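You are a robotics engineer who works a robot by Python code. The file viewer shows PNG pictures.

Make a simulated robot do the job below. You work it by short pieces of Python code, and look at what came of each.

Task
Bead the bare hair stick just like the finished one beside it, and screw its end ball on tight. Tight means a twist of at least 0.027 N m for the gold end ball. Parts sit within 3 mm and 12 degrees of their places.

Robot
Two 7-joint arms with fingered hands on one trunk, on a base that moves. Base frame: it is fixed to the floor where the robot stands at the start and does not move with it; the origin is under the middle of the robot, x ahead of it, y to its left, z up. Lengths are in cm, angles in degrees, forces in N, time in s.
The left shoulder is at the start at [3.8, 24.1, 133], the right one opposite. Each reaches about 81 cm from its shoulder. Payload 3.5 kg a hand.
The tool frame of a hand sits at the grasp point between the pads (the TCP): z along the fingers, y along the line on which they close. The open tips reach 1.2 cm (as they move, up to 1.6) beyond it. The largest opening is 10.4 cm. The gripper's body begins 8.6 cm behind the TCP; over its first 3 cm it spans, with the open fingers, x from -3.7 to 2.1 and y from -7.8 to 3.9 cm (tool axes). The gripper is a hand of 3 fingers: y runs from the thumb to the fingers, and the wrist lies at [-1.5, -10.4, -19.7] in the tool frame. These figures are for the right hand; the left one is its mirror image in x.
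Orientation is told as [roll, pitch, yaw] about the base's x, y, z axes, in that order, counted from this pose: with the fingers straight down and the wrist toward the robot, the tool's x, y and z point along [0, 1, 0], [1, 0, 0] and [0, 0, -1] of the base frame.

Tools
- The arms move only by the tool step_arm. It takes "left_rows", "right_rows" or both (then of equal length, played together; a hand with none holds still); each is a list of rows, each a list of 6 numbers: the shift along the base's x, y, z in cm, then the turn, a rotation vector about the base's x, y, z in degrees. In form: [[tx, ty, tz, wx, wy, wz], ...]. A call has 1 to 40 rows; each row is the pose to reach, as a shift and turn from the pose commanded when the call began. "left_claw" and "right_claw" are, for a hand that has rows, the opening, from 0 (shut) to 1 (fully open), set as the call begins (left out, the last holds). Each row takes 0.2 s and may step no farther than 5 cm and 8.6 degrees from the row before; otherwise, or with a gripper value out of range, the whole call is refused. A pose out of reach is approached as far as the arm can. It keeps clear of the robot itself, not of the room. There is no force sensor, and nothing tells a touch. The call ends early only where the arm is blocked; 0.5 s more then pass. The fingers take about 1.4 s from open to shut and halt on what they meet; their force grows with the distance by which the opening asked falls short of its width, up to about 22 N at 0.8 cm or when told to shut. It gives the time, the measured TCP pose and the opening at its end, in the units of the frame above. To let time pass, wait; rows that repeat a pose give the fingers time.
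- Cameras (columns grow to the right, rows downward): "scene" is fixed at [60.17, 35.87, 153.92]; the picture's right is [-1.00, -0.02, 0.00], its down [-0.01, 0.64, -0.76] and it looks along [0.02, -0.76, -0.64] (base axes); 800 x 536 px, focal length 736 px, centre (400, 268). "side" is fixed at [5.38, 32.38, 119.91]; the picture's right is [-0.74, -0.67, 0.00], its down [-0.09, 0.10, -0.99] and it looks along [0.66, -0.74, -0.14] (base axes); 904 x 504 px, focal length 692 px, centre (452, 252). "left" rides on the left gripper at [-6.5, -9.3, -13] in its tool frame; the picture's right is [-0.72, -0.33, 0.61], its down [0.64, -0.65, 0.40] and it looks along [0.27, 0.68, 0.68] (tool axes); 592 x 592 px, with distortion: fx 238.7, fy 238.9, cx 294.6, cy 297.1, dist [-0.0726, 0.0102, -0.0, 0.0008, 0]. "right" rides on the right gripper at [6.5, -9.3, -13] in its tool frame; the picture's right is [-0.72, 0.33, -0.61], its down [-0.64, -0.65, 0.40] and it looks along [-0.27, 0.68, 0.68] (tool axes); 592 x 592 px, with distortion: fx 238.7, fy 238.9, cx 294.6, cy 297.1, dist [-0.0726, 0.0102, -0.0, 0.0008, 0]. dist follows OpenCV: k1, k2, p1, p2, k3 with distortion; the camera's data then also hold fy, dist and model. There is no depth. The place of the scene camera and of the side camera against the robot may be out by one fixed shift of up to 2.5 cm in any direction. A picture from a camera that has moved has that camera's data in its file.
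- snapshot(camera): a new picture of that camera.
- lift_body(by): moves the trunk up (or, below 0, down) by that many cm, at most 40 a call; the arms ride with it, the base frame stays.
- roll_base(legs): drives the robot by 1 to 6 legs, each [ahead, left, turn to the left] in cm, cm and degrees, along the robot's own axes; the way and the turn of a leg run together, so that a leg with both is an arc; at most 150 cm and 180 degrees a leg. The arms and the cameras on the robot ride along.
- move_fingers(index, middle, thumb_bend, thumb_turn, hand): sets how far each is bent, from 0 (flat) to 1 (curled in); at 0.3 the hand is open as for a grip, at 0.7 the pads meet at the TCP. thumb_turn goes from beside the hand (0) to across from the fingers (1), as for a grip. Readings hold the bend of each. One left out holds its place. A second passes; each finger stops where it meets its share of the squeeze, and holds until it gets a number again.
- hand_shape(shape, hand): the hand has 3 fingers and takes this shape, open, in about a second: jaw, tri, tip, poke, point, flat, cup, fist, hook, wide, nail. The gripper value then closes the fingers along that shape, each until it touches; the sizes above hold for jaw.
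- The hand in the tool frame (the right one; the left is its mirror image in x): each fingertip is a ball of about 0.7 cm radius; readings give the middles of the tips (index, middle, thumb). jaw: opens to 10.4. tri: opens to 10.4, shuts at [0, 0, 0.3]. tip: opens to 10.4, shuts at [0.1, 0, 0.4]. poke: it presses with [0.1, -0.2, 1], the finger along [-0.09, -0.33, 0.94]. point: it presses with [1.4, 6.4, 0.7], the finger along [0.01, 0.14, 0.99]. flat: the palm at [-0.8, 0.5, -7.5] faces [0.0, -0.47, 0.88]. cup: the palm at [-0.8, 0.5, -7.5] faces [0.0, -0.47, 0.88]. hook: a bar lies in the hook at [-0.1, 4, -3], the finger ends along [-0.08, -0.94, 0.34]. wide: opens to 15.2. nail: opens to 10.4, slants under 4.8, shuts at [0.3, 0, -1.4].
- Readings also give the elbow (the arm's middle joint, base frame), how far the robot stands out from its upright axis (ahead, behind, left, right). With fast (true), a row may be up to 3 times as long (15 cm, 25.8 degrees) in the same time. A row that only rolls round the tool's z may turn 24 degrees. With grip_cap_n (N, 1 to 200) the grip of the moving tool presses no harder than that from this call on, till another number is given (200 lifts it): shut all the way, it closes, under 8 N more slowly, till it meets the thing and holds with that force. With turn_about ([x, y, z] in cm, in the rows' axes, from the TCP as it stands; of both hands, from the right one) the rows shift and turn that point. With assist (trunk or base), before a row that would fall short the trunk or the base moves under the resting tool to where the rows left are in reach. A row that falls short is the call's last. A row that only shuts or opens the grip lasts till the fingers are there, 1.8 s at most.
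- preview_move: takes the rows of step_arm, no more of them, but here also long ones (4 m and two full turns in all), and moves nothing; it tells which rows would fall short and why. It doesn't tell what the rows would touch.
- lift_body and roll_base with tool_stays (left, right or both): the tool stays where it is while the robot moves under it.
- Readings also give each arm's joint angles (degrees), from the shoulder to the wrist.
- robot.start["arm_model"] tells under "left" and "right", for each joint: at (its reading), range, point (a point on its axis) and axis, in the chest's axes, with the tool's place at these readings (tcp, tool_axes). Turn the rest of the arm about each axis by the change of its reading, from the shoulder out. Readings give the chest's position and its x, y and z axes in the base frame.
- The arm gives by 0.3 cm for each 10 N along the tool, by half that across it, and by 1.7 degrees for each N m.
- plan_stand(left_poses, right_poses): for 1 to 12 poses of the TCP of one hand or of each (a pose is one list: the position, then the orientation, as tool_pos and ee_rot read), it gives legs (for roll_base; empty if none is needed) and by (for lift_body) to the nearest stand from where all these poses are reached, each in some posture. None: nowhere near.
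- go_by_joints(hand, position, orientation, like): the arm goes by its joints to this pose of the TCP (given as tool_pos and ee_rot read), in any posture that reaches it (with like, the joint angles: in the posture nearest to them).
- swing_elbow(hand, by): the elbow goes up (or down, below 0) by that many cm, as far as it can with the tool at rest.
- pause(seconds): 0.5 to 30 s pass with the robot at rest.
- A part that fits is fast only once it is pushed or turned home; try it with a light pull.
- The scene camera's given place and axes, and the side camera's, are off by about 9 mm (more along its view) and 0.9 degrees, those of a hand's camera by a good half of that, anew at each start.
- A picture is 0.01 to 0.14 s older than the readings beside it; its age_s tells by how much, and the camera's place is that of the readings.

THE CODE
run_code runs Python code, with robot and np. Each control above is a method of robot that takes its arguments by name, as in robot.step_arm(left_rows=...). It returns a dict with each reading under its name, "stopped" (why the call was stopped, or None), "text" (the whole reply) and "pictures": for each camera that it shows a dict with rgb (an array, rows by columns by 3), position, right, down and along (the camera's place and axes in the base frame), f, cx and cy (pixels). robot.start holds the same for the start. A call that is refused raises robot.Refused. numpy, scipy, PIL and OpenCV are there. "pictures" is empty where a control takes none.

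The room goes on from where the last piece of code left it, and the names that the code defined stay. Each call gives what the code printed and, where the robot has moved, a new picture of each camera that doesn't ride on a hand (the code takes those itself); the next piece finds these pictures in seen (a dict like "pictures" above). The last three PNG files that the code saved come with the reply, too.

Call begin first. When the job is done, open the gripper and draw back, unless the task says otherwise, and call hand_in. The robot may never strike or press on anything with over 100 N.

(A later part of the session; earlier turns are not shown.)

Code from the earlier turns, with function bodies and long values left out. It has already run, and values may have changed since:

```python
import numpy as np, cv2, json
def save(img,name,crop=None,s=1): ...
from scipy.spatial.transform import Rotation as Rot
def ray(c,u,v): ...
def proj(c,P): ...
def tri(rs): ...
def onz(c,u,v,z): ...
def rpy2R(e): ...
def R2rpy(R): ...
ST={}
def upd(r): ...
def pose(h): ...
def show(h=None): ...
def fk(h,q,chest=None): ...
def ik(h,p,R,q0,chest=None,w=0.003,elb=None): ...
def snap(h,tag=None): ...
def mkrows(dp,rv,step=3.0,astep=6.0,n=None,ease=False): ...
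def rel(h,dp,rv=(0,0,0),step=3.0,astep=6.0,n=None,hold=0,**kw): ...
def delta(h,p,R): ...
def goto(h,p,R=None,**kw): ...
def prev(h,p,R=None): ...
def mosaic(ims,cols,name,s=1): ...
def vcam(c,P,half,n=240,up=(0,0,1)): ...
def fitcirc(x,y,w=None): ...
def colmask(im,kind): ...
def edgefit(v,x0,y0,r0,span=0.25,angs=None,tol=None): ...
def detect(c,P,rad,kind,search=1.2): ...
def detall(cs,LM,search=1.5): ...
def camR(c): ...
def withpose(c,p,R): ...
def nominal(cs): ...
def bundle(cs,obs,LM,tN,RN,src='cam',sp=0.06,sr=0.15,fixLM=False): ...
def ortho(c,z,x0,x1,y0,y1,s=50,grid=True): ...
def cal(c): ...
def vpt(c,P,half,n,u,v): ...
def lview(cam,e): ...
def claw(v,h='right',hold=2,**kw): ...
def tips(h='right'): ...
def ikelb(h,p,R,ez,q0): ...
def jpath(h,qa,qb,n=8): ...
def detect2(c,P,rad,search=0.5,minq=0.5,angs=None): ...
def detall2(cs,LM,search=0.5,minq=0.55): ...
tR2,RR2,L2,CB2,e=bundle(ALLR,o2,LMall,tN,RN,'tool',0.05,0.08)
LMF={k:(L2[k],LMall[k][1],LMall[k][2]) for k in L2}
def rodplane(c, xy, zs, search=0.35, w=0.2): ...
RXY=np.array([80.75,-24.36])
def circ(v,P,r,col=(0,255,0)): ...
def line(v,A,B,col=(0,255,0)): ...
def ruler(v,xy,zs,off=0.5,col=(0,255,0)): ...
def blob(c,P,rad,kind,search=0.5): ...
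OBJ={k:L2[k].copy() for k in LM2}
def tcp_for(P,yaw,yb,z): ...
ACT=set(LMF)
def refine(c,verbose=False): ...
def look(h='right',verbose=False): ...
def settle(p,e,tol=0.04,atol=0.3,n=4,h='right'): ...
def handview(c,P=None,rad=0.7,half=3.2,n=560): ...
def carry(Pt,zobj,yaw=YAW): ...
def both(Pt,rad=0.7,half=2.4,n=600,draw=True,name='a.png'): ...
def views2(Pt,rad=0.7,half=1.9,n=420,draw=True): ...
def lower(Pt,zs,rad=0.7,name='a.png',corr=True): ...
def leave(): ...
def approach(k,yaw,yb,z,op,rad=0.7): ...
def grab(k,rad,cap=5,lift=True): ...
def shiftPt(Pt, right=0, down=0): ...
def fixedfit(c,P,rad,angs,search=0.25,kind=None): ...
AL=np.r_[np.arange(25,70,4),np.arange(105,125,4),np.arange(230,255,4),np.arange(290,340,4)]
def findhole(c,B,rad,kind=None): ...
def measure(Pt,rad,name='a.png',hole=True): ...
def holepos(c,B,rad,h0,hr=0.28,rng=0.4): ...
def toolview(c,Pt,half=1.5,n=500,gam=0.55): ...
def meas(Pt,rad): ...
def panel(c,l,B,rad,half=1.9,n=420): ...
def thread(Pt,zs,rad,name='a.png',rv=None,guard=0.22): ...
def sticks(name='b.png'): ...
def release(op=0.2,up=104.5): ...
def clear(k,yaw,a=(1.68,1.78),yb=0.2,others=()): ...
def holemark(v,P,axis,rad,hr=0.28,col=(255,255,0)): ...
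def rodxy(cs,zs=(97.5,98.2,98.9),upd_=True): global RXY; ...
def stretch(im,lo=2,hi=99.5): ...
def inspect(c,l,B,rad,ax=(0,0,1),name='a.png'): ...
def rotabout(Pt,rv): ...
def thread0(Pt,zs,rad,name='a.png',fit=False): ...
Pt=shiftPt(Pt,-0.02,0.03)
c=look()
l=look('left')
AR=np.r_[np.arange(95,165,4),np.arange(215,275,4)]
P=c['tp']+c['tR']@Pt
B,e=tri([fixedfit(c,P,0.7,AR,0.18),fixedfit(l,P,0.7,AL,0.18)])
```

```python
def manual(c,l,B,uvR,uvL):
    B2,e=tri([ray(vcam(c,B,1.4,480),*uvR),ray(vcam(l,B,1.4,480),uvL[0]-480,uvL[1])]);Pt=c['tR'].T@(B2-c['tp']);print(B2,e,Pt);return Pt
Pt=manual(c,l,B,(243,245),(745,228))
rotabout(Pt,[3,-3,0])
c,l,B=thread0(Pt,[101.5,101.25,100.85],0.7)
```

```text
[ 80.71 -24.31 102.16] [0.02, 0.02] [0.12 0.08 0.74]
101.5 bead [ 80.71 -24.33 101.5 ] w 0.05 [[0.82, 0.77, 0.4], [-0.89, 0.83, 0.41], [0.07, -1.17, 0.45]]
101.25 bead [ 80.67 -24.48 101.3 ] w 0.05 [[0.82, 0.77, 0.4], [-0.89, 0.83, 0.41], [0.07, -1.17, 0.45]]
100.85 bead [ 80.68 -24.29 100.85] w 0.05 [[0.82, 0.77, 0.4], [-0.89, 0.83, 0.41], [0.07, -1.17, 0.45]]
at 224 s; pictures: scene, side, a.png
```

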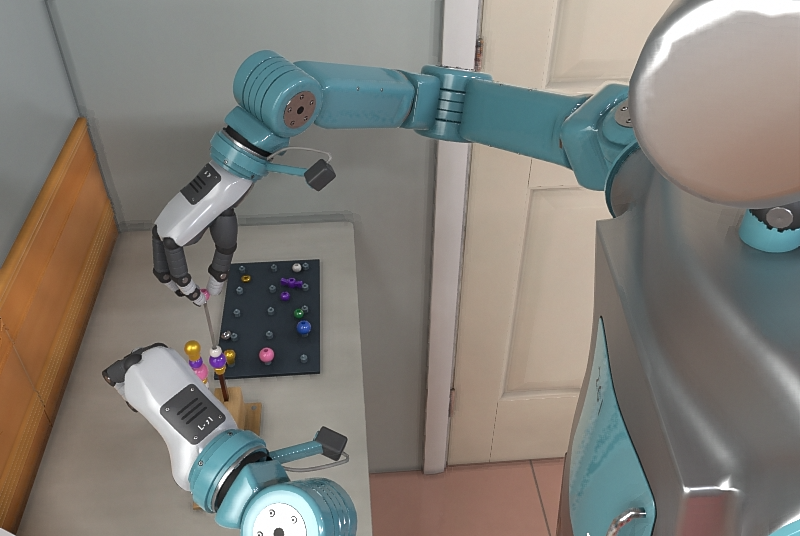

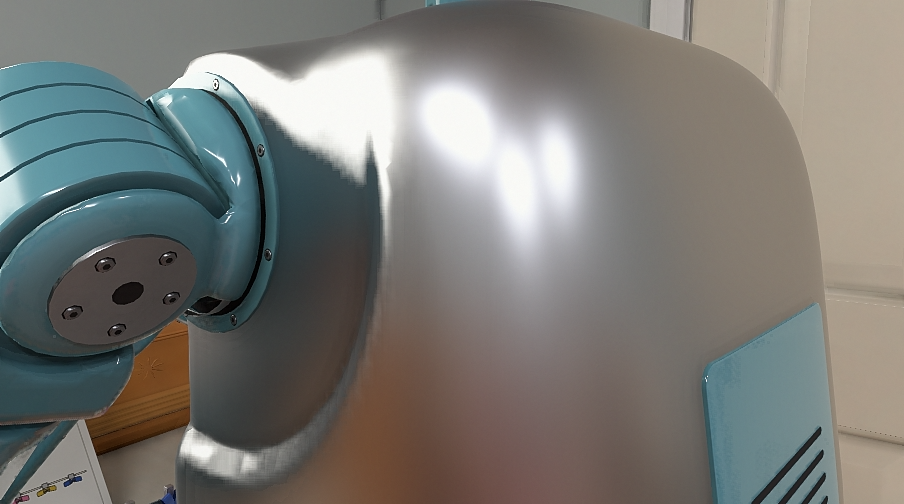

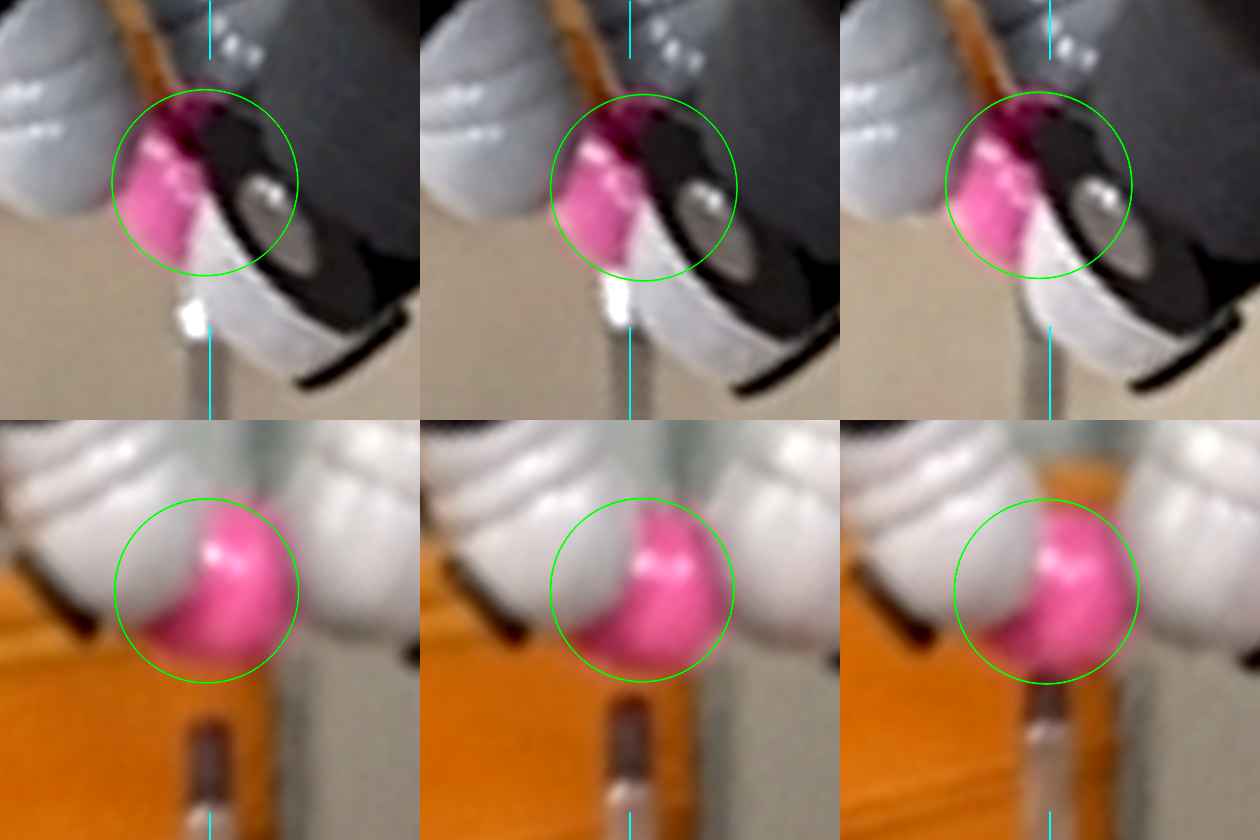

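```python
def thread0(Pt,zs,rad,name='a.png',gain=0.5):
    top=[];bot=[];c=look();B=c['tp']+c['tR']@Pt
    for z in zs:
        d=np.r_[RXY,z]-B
        if np.linalg.norm(d[:2])<0.18: d[:2]*=gain
        rel('right',d,step=0.2,hold=1)
        c=look();l=look('left');B=c['tp']+c['tR']@Pt
        ims=panel(c,l,B,rad,half=1.6);top.append(stretch(ims[0].astype(float)));bot.append(stretch(ims[1].astype(float)))
        print(z,'bead',B,'w',ST['right_gripper_width'],ST['right_fingertips'])
    mosaic(top+bot,len(top),name);return c,l,B
c,l,B=thread0(Pt,[100.4,99.8,99.0],0.7)
```

```text
100.4 bead [ 80.78 -24.35 100.36] w 0.26 [[0.82, 0.77, 0.4], [-0.89, 0.83, 0.41], [0.13, -1.1, 0.27]]
99.8 bead [ 80.66 -24.38  99.86] w 0.13 [[0.82, 0.77, 0.4], [-0.89, 0.83, 0.41], [-0.05, -1.17, 0.46]]
99.0 bead [ 80.69 -24.36  98.95] w 0.22 [[0.82, 0.77, 0.4], [-0.89, 0.83, 0.41], [0.01, -1.07, 0.29]]
at 228 s; pictures: scene, side, a.png
```

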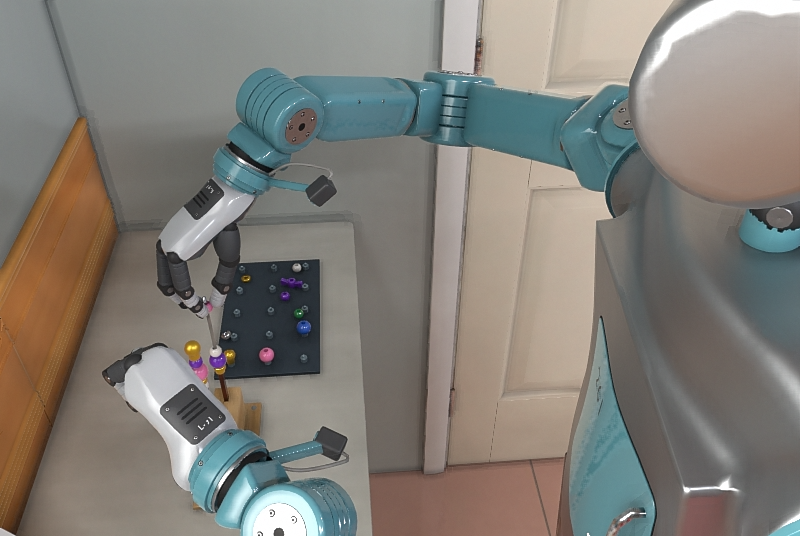

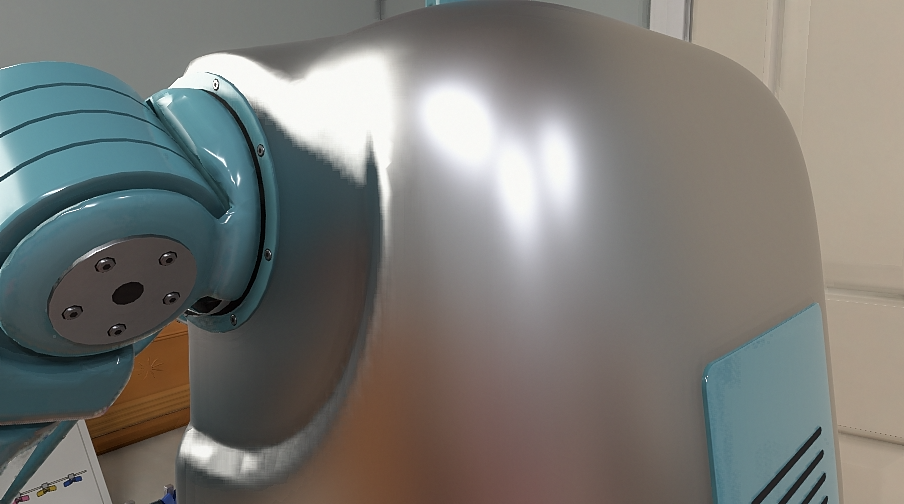

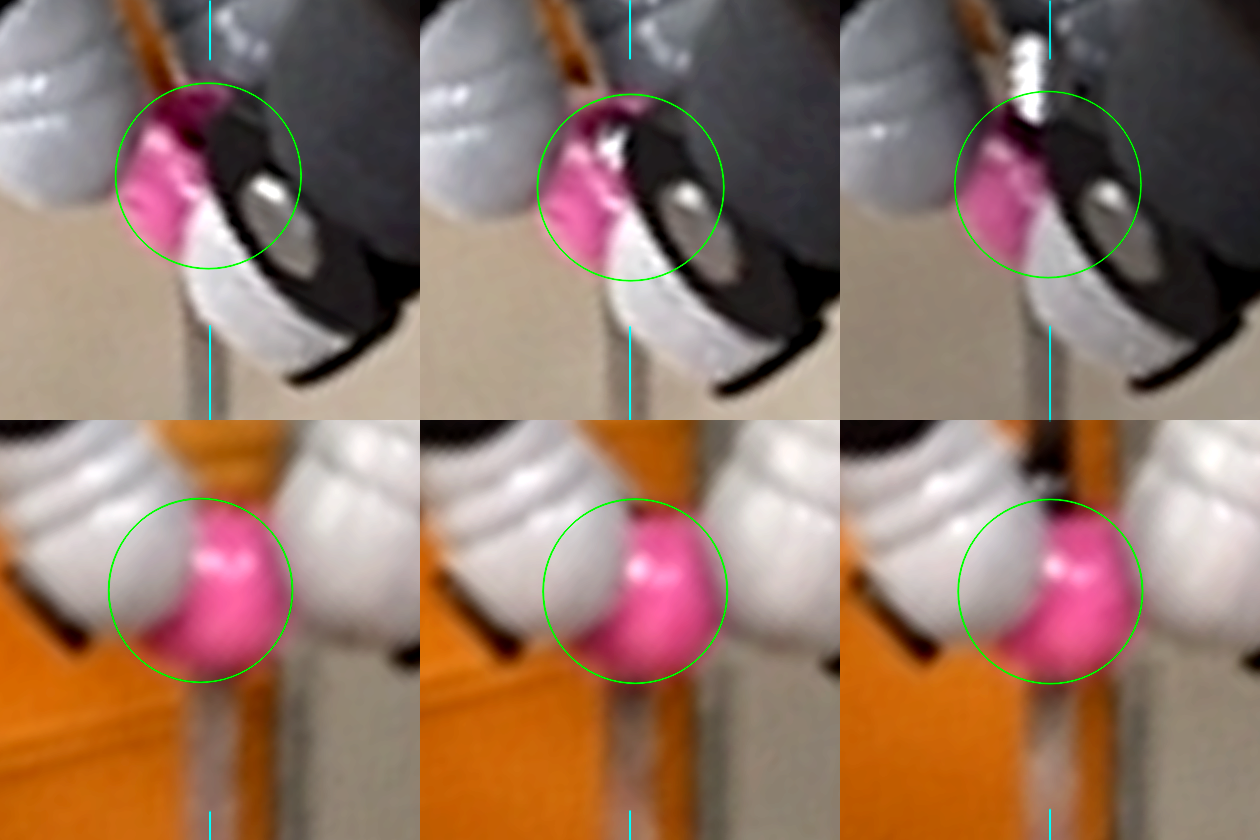

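```python
release(0.2)
def grid(c,z,x0,x1,y0,y1,s): return ortho(c,z,x0,x1,y0,y1,s)
ims=[ortho(CB2[i],79.7,73.5,79.5,-54,-48,80) for i in(6,7,1)]
zb=90.44+0.94+2*1.22+0.6
ims+=[ortho(CB2[i],zb+0.5,77,83,-19,-13,80) for i in(21,20,18)]
mosaic(ims,3,'a.png');print(zb)
for yaw in(-70,-85,-100,80,65):
  for ez in(100,108,116):
    q,err,P=ikelb('right',np.array([76.4,-51,79.8]),rpy2R([0,0,yaw]),ez,np.array([47,60,-57,100,28,-85,99.]) if yaw<0 else np.array([44,60,-39,65,104,-67,-75.]))
    print(yaw,ez,'err %.2f'%err,q.round(),P[3].round(),P[5].round())
```

```text
94.41999999999999
-70 100 err 0.00 [ 33.  52. -31.  96.  18. -94.  92.] [ 45. -51. 100.] [ 71. -42. 100.]
-70 108 err 0.00 [ 61.  63. -73.  96.  35. -85. 110.] [ 48. -54. 108.] [ 71. -42. 100.]
-70 116 err 0.00 [ 101.   60. -128.   96.   49.  -71.  125.] [ 52. -53. 116.] [ 71. -42. 100.]
-85 100 err 0.00 [  39.   48.  -35.   90.   19. -103.  103.] [ 47. -49. 100.] [ 74. -41. 100.]
-85 108 err 0.00 [ 66.  59. -78.  90.  41. -92. 121.] [ 50. -52. 108.] [ 74. -41. 100.]
-85 116 err 0.00 [ 100.   55. -128.   90.   59.  -77.  134.] [ 54. -51. 116.] [ 74. -41. 100.]
-100 100 err 0.00 [  45.   44.  -37.   83.   20. -110.  113.] [ 50. -48. 100.] [ 77. -40. 100.]
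-100 108 err 0.00 [ 70.  54. -81.  83.  47. -98. 131.] [ 52. -51. 108.] [ 77. -40. 100.]
-100 116 err 0.00 [ 100.   49. -129.   83.   69.  -80.  142.] [ 56. -49. 116.] [ 77. -40. 100.]
80 100 err 0.01 [  53.   30.   24.   42.   37. -109. -111.] [ 54. -44. 101.] [ 76. -62. 100.]
80 108 err 0.00 [  67.   56.  -69.   42.  120.  -80. -105.] [ 51. -52. 108.] [ 76. -62. 100.]
80 116 err 0.06 [  92.   54. -130.   43.  163.  -70. -117.] [ 54. -51. 113.] [ 76. -61. 100.]
65 100 err 0.00 [ 40.  44.  -2.  56.  75. -91. -85.] [ 48. -49. 100.] [ 73. -61. 100.]
65 108 err 0.00 [ 59.  63. -63.  56. 120. -68. -88.] [ 48. -54. 108.] [ 73. -61. 100.]
65 116 err 0.02 [  97.   61. -132.   56.  163.  -55. -105.] [ 51. -53. 115.] [ 73. -61. 100.]
at 234 s; pictures: scene, side, b.png, a.png
```

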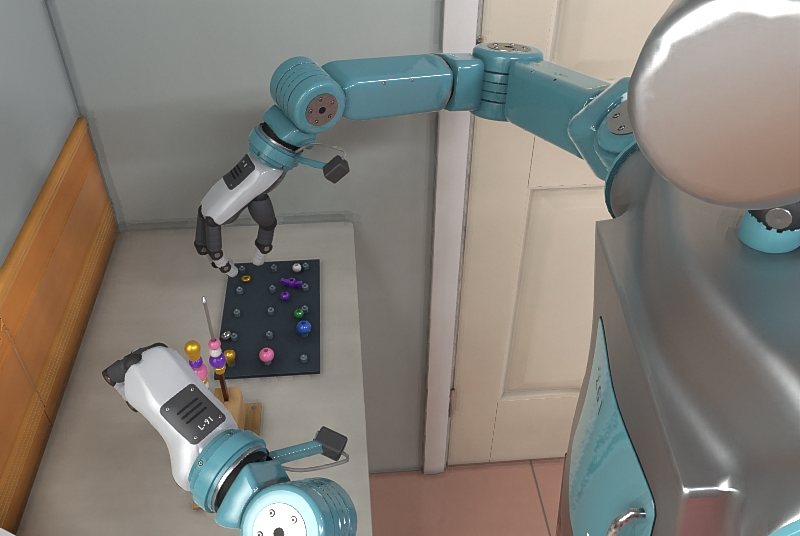

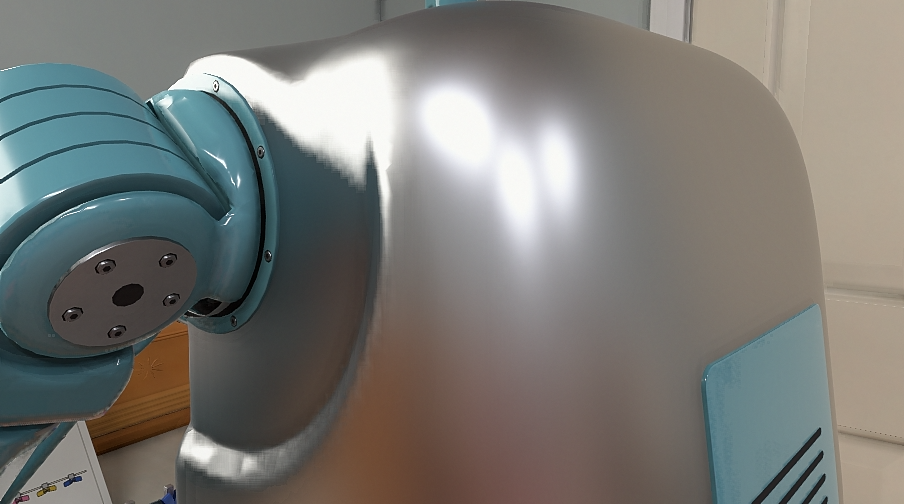

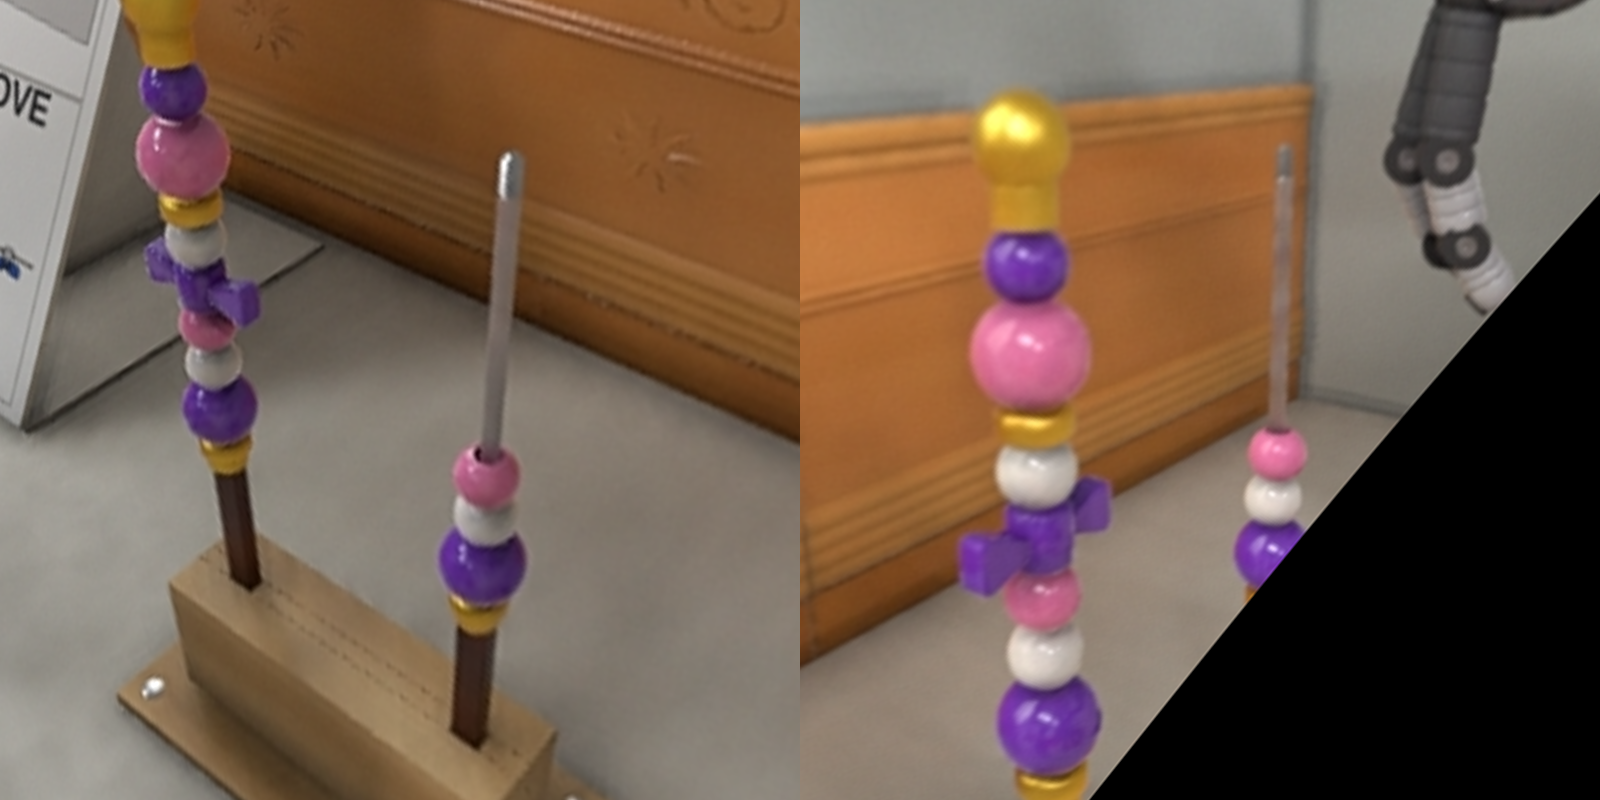

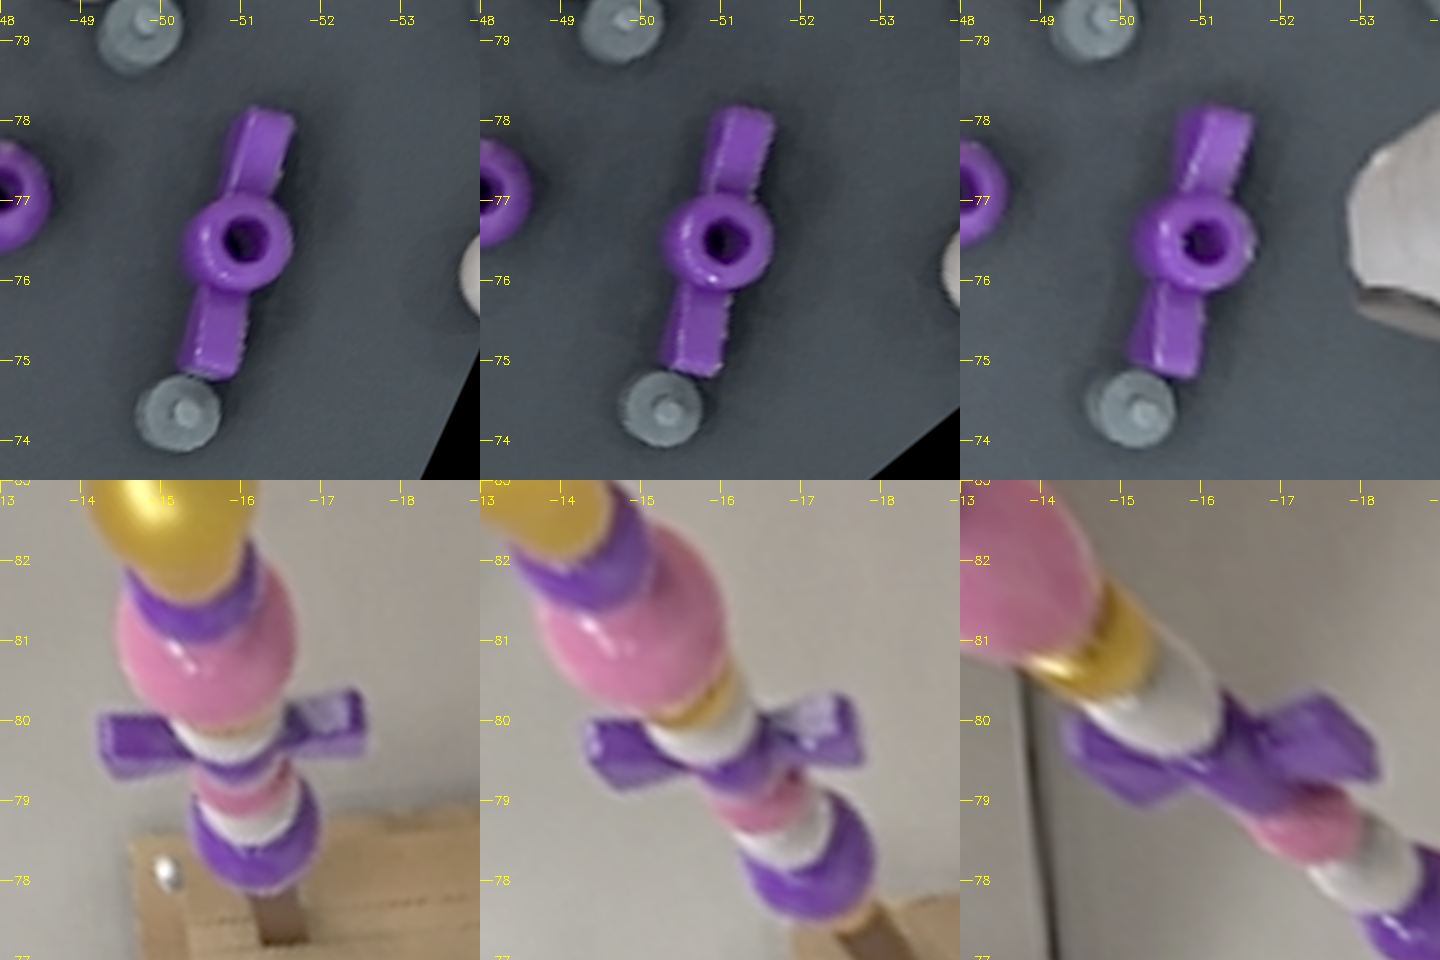

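```python
OBJ['bow']=np.array([76.48,-51.04,79.1])
for y in(12,16,20,24): print(y,clear('purple',y,yb=0.12,others=['green','bow']))
c=approach('purple',18,0.12,79.78,0.19,0.7)
```

```text
12 [0.2  0.28]
16 [0.31 0.34]
20 [0.41 0.42]
24 [0.34 0.5 ]
settled 1 err [ 0.06 -0.03  0.01] [0.02 0.03 0.05] 5
settled 2 err [ 0.05  0.11 -0.08] [0.1  0.04 0.07] 5
at [ 77.06 -48.05  79.78] want [ 77.   -48.03  79.78] [-0.13 -0.12 17.95] elbow [41.91, -56.48, 109.86]
at 241 s; pictures: scene, side, a.png
```

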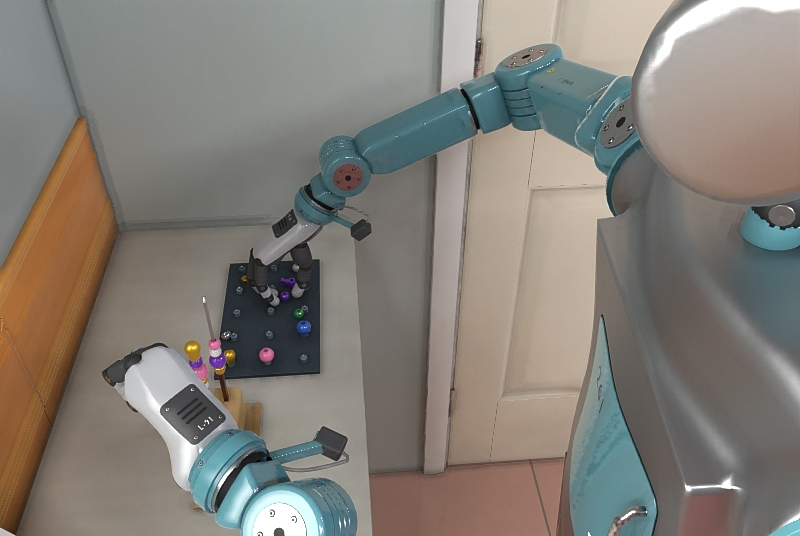

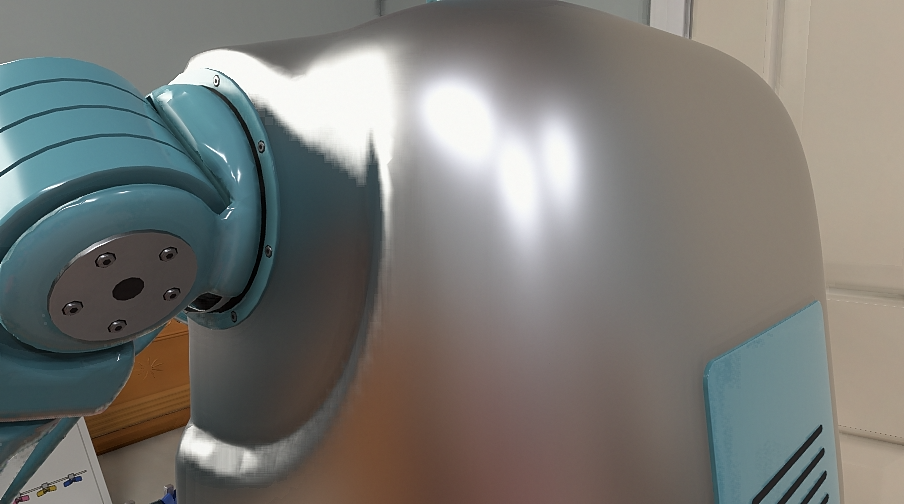

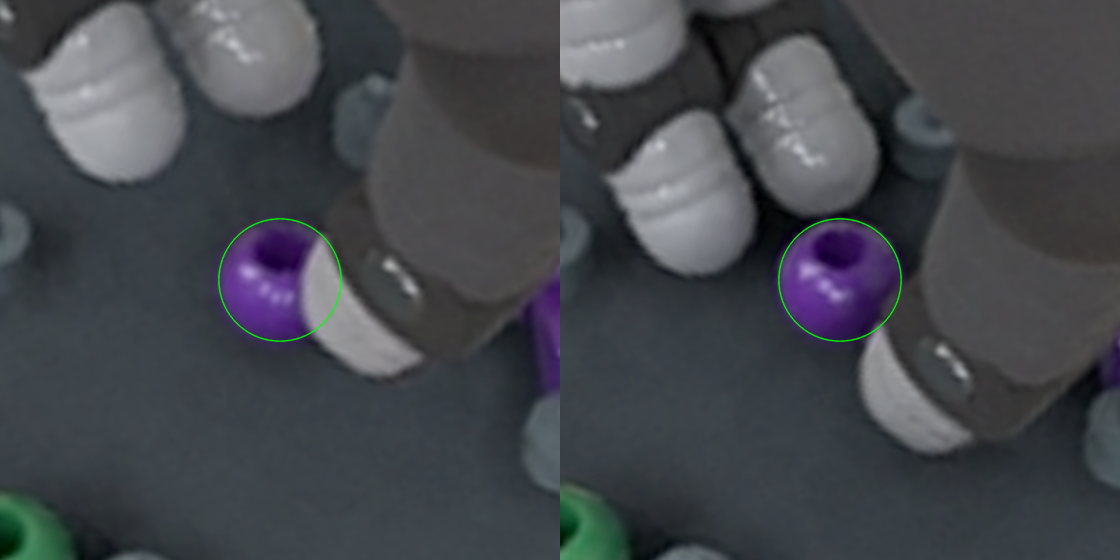

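```python
OBJ['purple'][2]=79.12
Pt=grab('purple',0.7,cap=4)
c=look();PG=np.array([78.84,-44.92,79.08]);v=vcam(c,PG,1.2,500);v['rgb']=stretch(v['rgb'].astype(float))
def ring(v,C,r,col=(255,255,0)):
    th=np.linspace(0,2*np.pi,36);pts=proj(v,C+r*np.c_[np.cos(th),np.sin(th),0*th]);cv2.polylines(v['rgb'],[np.round(pts*16).astype(np.int32)],True,col,1,cv2.LINE_AA,4)
ring(v,PG,0.5);ring(v,PG+[0,0,0.35],0.14);save(v['rgb'],'b.png')
```

```text
0.51 [[0.84, 0.76, 0.48], [-0.92, 0.75, 0.37], [-0.03, -1.19, 0.32]]
0.33 [[0.84, 0.85, 0.52], [-0.92, 0.75, 0.37], [-0.03, -1.19, 0.32]]
Pt [0.04 0.06 0.68]
at 245 s; pictures: scene, side, a.png, b.png
```

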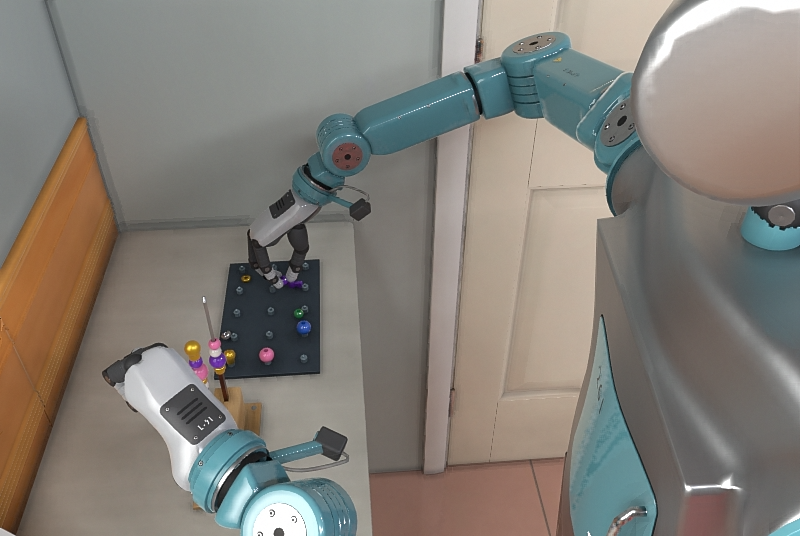

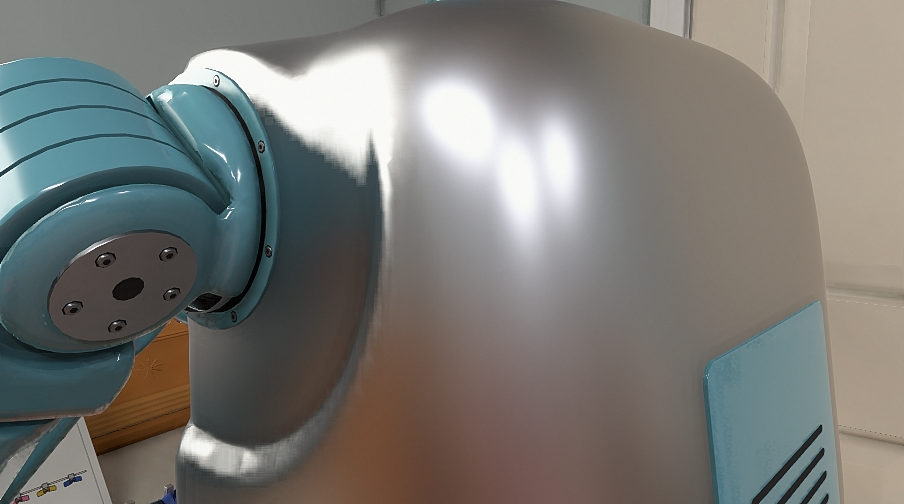

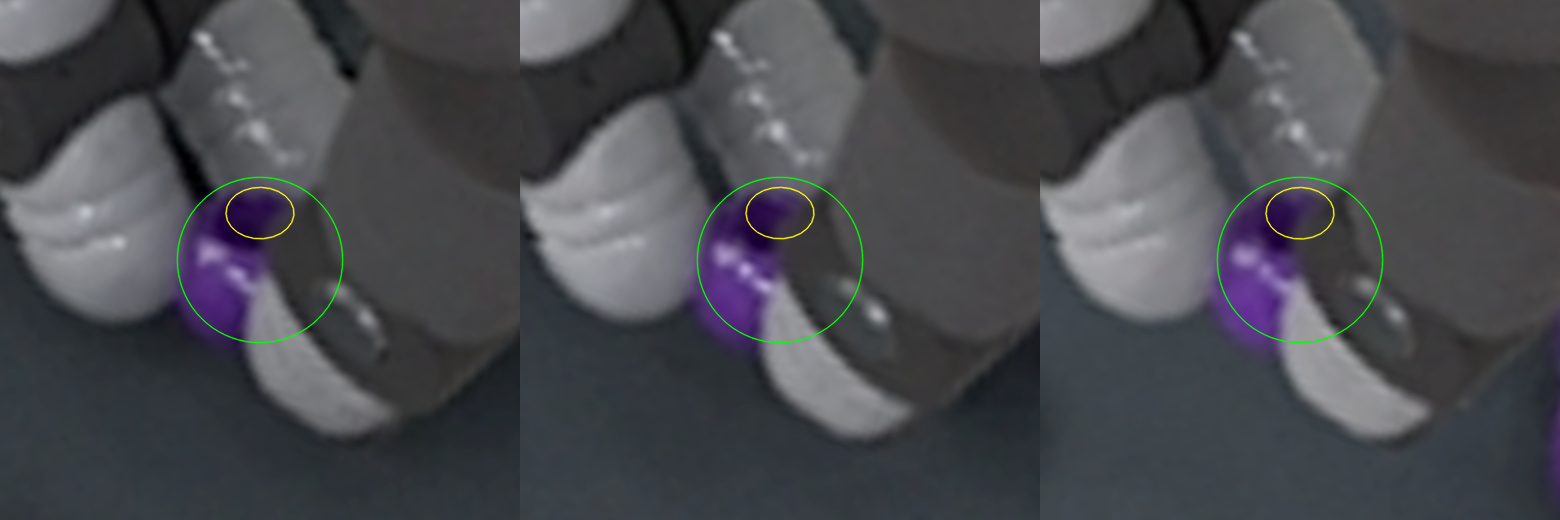

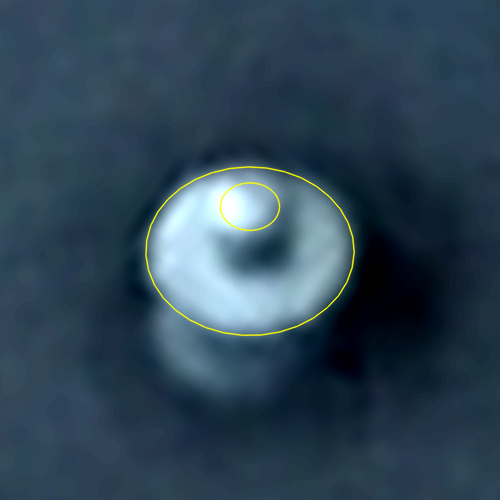

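```python
Pt=shiftPt(Pt,-0.04,0.09);print(Pt)
R=rpy2R([0,0,18])
c=settle(np.r_[PG[:2],81.2]-R@Pt,[0,0,18],tol=0.06,atol=0.5,n=3)
ims=[]
for z in(80.3,79.95,79.72):
    B=c['tp']+c['tR']@Pt;d=np.r_[PG[:2],z]-B;d[:2]*=0.6;rel('right',d,step=0.2,hold=1);c=look();B=c['tp']+c['tR']@Pt;print(B)
    v=handview(c,B,0.7,half=1.8,n=420);ring(v,PG,0.5);ims.append(v['rgb'])
mosaic(ims,3,'a.png')
```

```text
[ 0.14 -0.02  0.68]
settled 2 err [ 0.05 -0.02 -0.01] [-0.06 -0.02 -0.  ] 5
[ 78.93 -44.97  80.34]
[ 78.84 -44.97  79.97]
[ 78.85 -44.91  79.76]
at 250 s; pictures: scene, side, a.png
```

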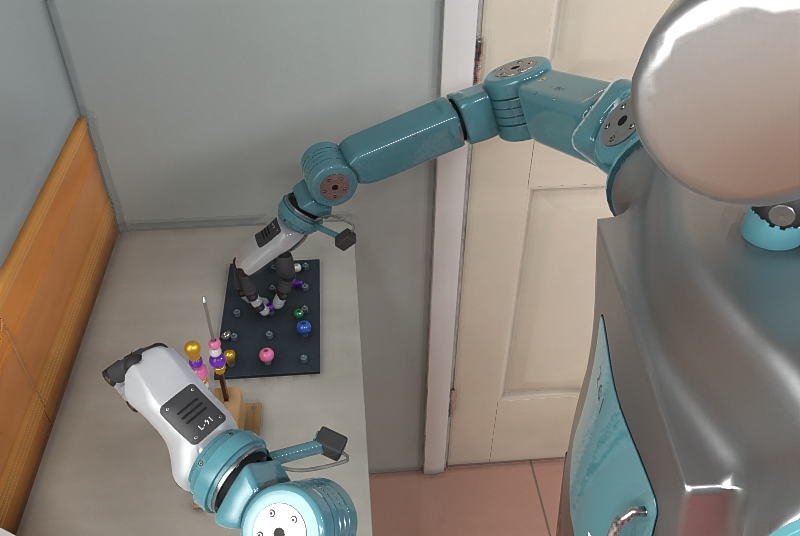

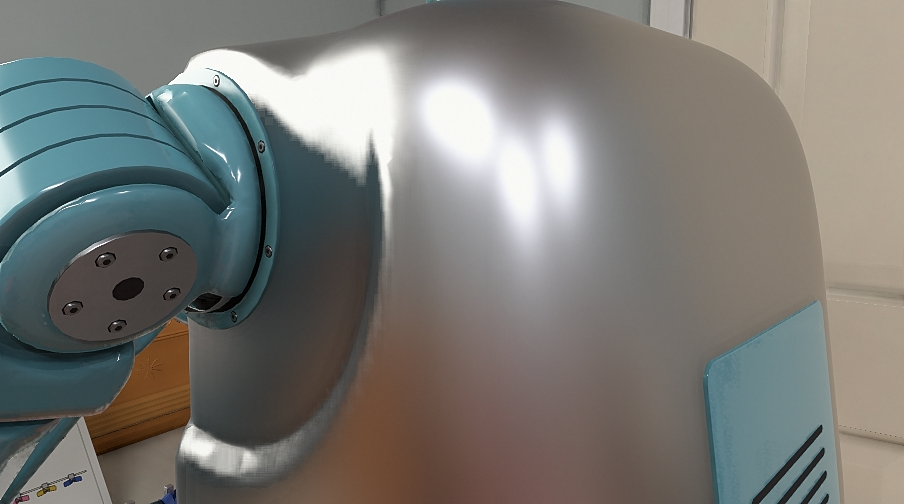

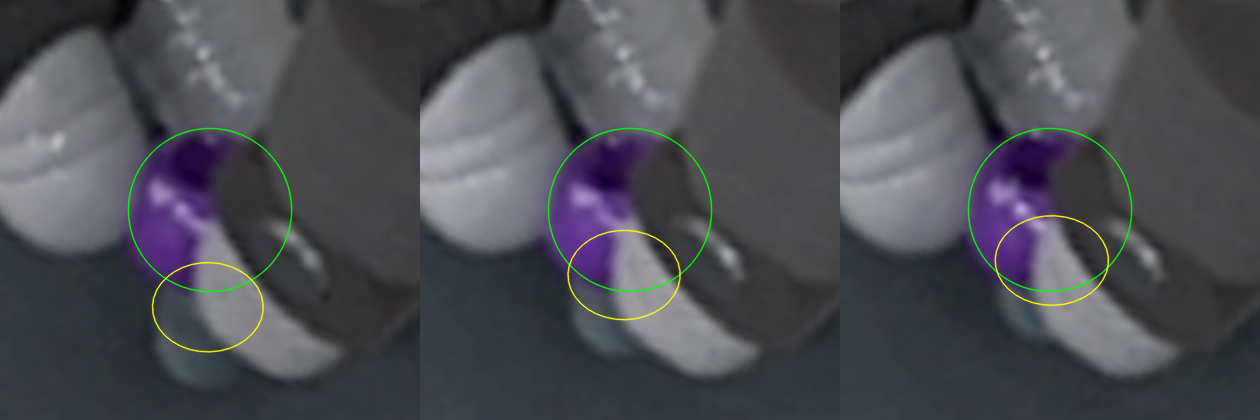

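```python
claw(0.19,hold=5);c1=look();rel('right',[0,0,4],step=1,hold=1);c2=look()
Bp=np.r_[PG[:2],79.69]
ims=[handview(c1,Bp,0.7,half=2.2)['rgb'],handview(c2,Bp,0.7,half=2.2)['rgb']]
goto('right',[76.5,-50,84],[0,0,-30],hold=1);c3=look()
prev('right',[76.5,-51,83.5],[0,0,-101])
goto('right',[76.5,-51,83.5],[0,0,-101],hold=1);show('right');c4=look()
rs=[detect2(k,Bp,0.7,0.3,0.5) for k in(c1,c2,c3,c4)]
p,e=tri([ray(k,*d['uv']) for k,d in zip((c1,c2,c3,c4),rs) if d]);print(p,e)
ims.append(handview(c4,OBJ['bow'],0.6,half=4)['rgb']);mosaic(ims,3,'a.png')
```

```text
every row is in reach
right fingertips at the last pose, as now bent (base frame): [[77.0, -52.7, 83.1], [75.3, -52.4, 83.1], [76.9, -49.2, 83.2]]
right [76.43, -50.87, 83.4] [0.0, 0.3, -101.2] w 2.07 elb [50.44, -49.69, 103.46] q [52.5, 49.8, -46.6, 86.0, 30.1, -112.4, 118.6]
[ 78.84 -44.88  79.74] [0.01, 0.01, 0.0, 0.01]
at 258 s; pictures: scene, side, a.png
```

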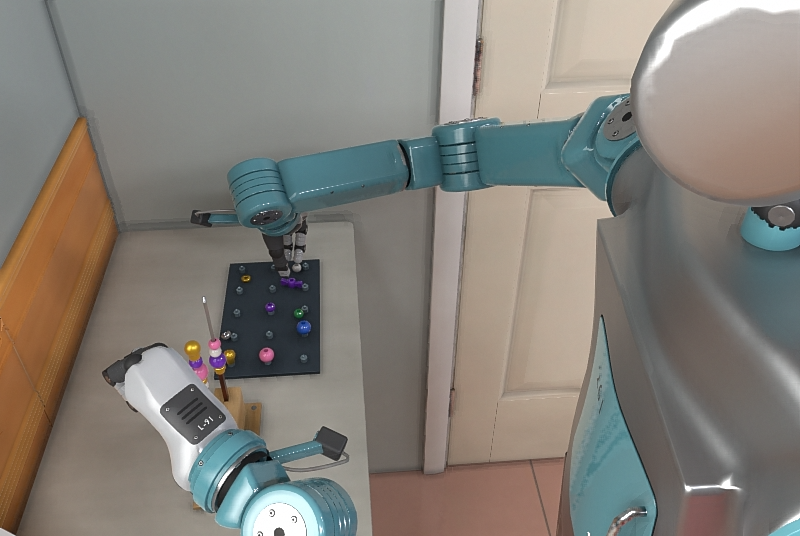

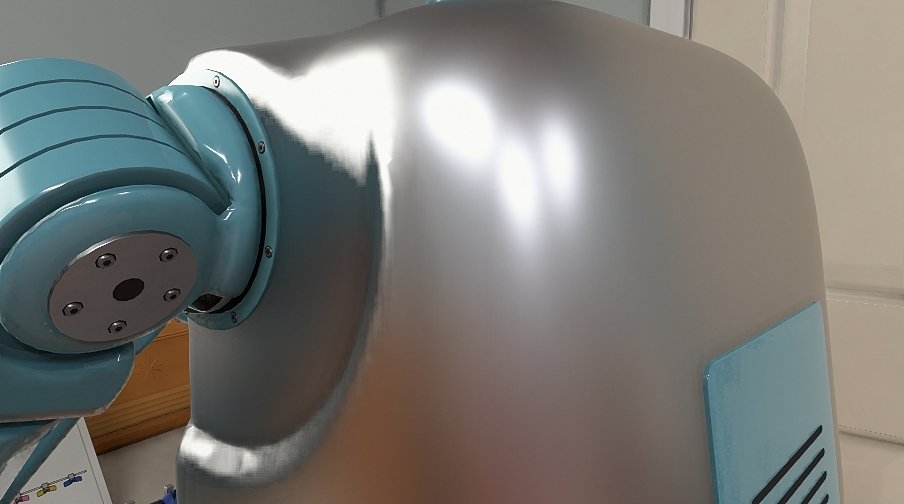

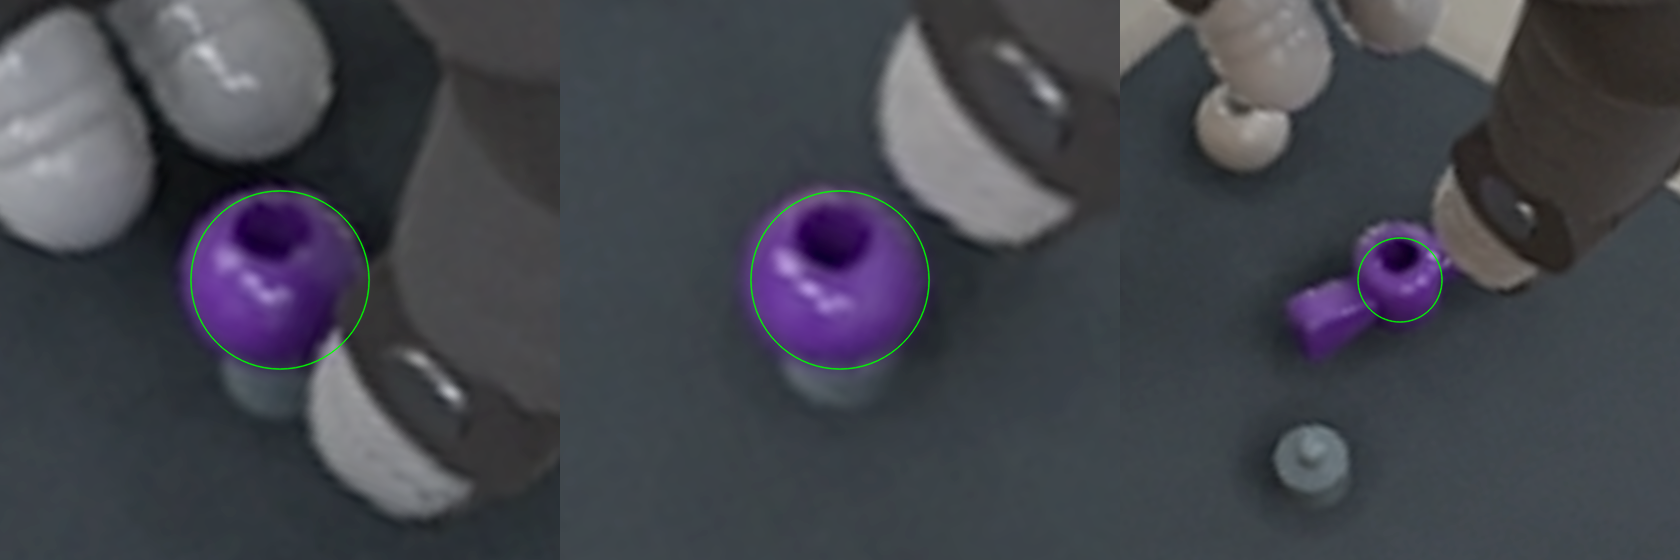

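```python
OBJ['purple']=p.copy();LMF['purple']=(p.copy(),0.7,'purple');ACT.add('purple')
def bowdraw(v,B,R,col=(0,255,0)):
    # R: columns = wing direction, across, up
    th=np.linspace(0,2*np.pi,30)
    def pl(P,closed=True,col=col): cv2.polylines(v['rgb'],[np.round(proj(v,B+np.array(P)@R.T)*16).astype(np.int32)],closed,col,1,cv2.LINE_AA,4)
    pl(np.c_[0.28*np.cos(th),0.28*np.sin(th),0*th+0.61],col=(255,255,0))
    for z in(0.5,-0.5): pl(np.c_[0.6*np.cos(th),0.6*np.sin(th),0*th+z])
    for s in(1,-1): pl([[1.68*s,y,z] for y,z in((.3,.5),(-.3,.5),(-.3,-.5),(.3,-.5))])
Rb=Rot.from_euler('z',-11,degrees=True).as_matrix()
p=tcp_for(OBJ['bow'],-101,0.12,79.78)
c1=settle(p+[0,0,2.0],[0,0,-101],tol=0.08,atol=0.5,n=2)
c2=settle(p+[0,0,0.35],[0,0,-101],tol=0.06,atol=0.5,n=2)
d=p-c2['tp'];d[:2]*=0.5;rel('right',d,step=0.3,hold=1);c2=look();print(c2['tp'],p);show('right')
ims=[]
for k in(c4,c1,c2):
    v=handview(k,OBJ['bow'],0,half=2.6);bowdraw(v,OBJ['bow'],Rb);ims.append(v['rgb'])
mosaic(ims,3,'a.png')
```

```text
settled 1 err [ 0.01  0.02 -0.07] [-0.23  0.03  0.04] 3
settled 1 err [-0.06  0.03  0.04] [ 0.33  0.16 -0.16] 3
[ 76.55 -50.95  79.85] [ 76.5  -50.92  79.78]
right [76.5, -51.11, 79.86] [0.2, -0.3, -100.8] w 2.07 elb [50.58, -48.67, 102.18] q [50.1, 47.6, -47.8, 81.5, 27.6, -107.6, 119.4]
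at 261 s; pictures: scene, side, a.png
```

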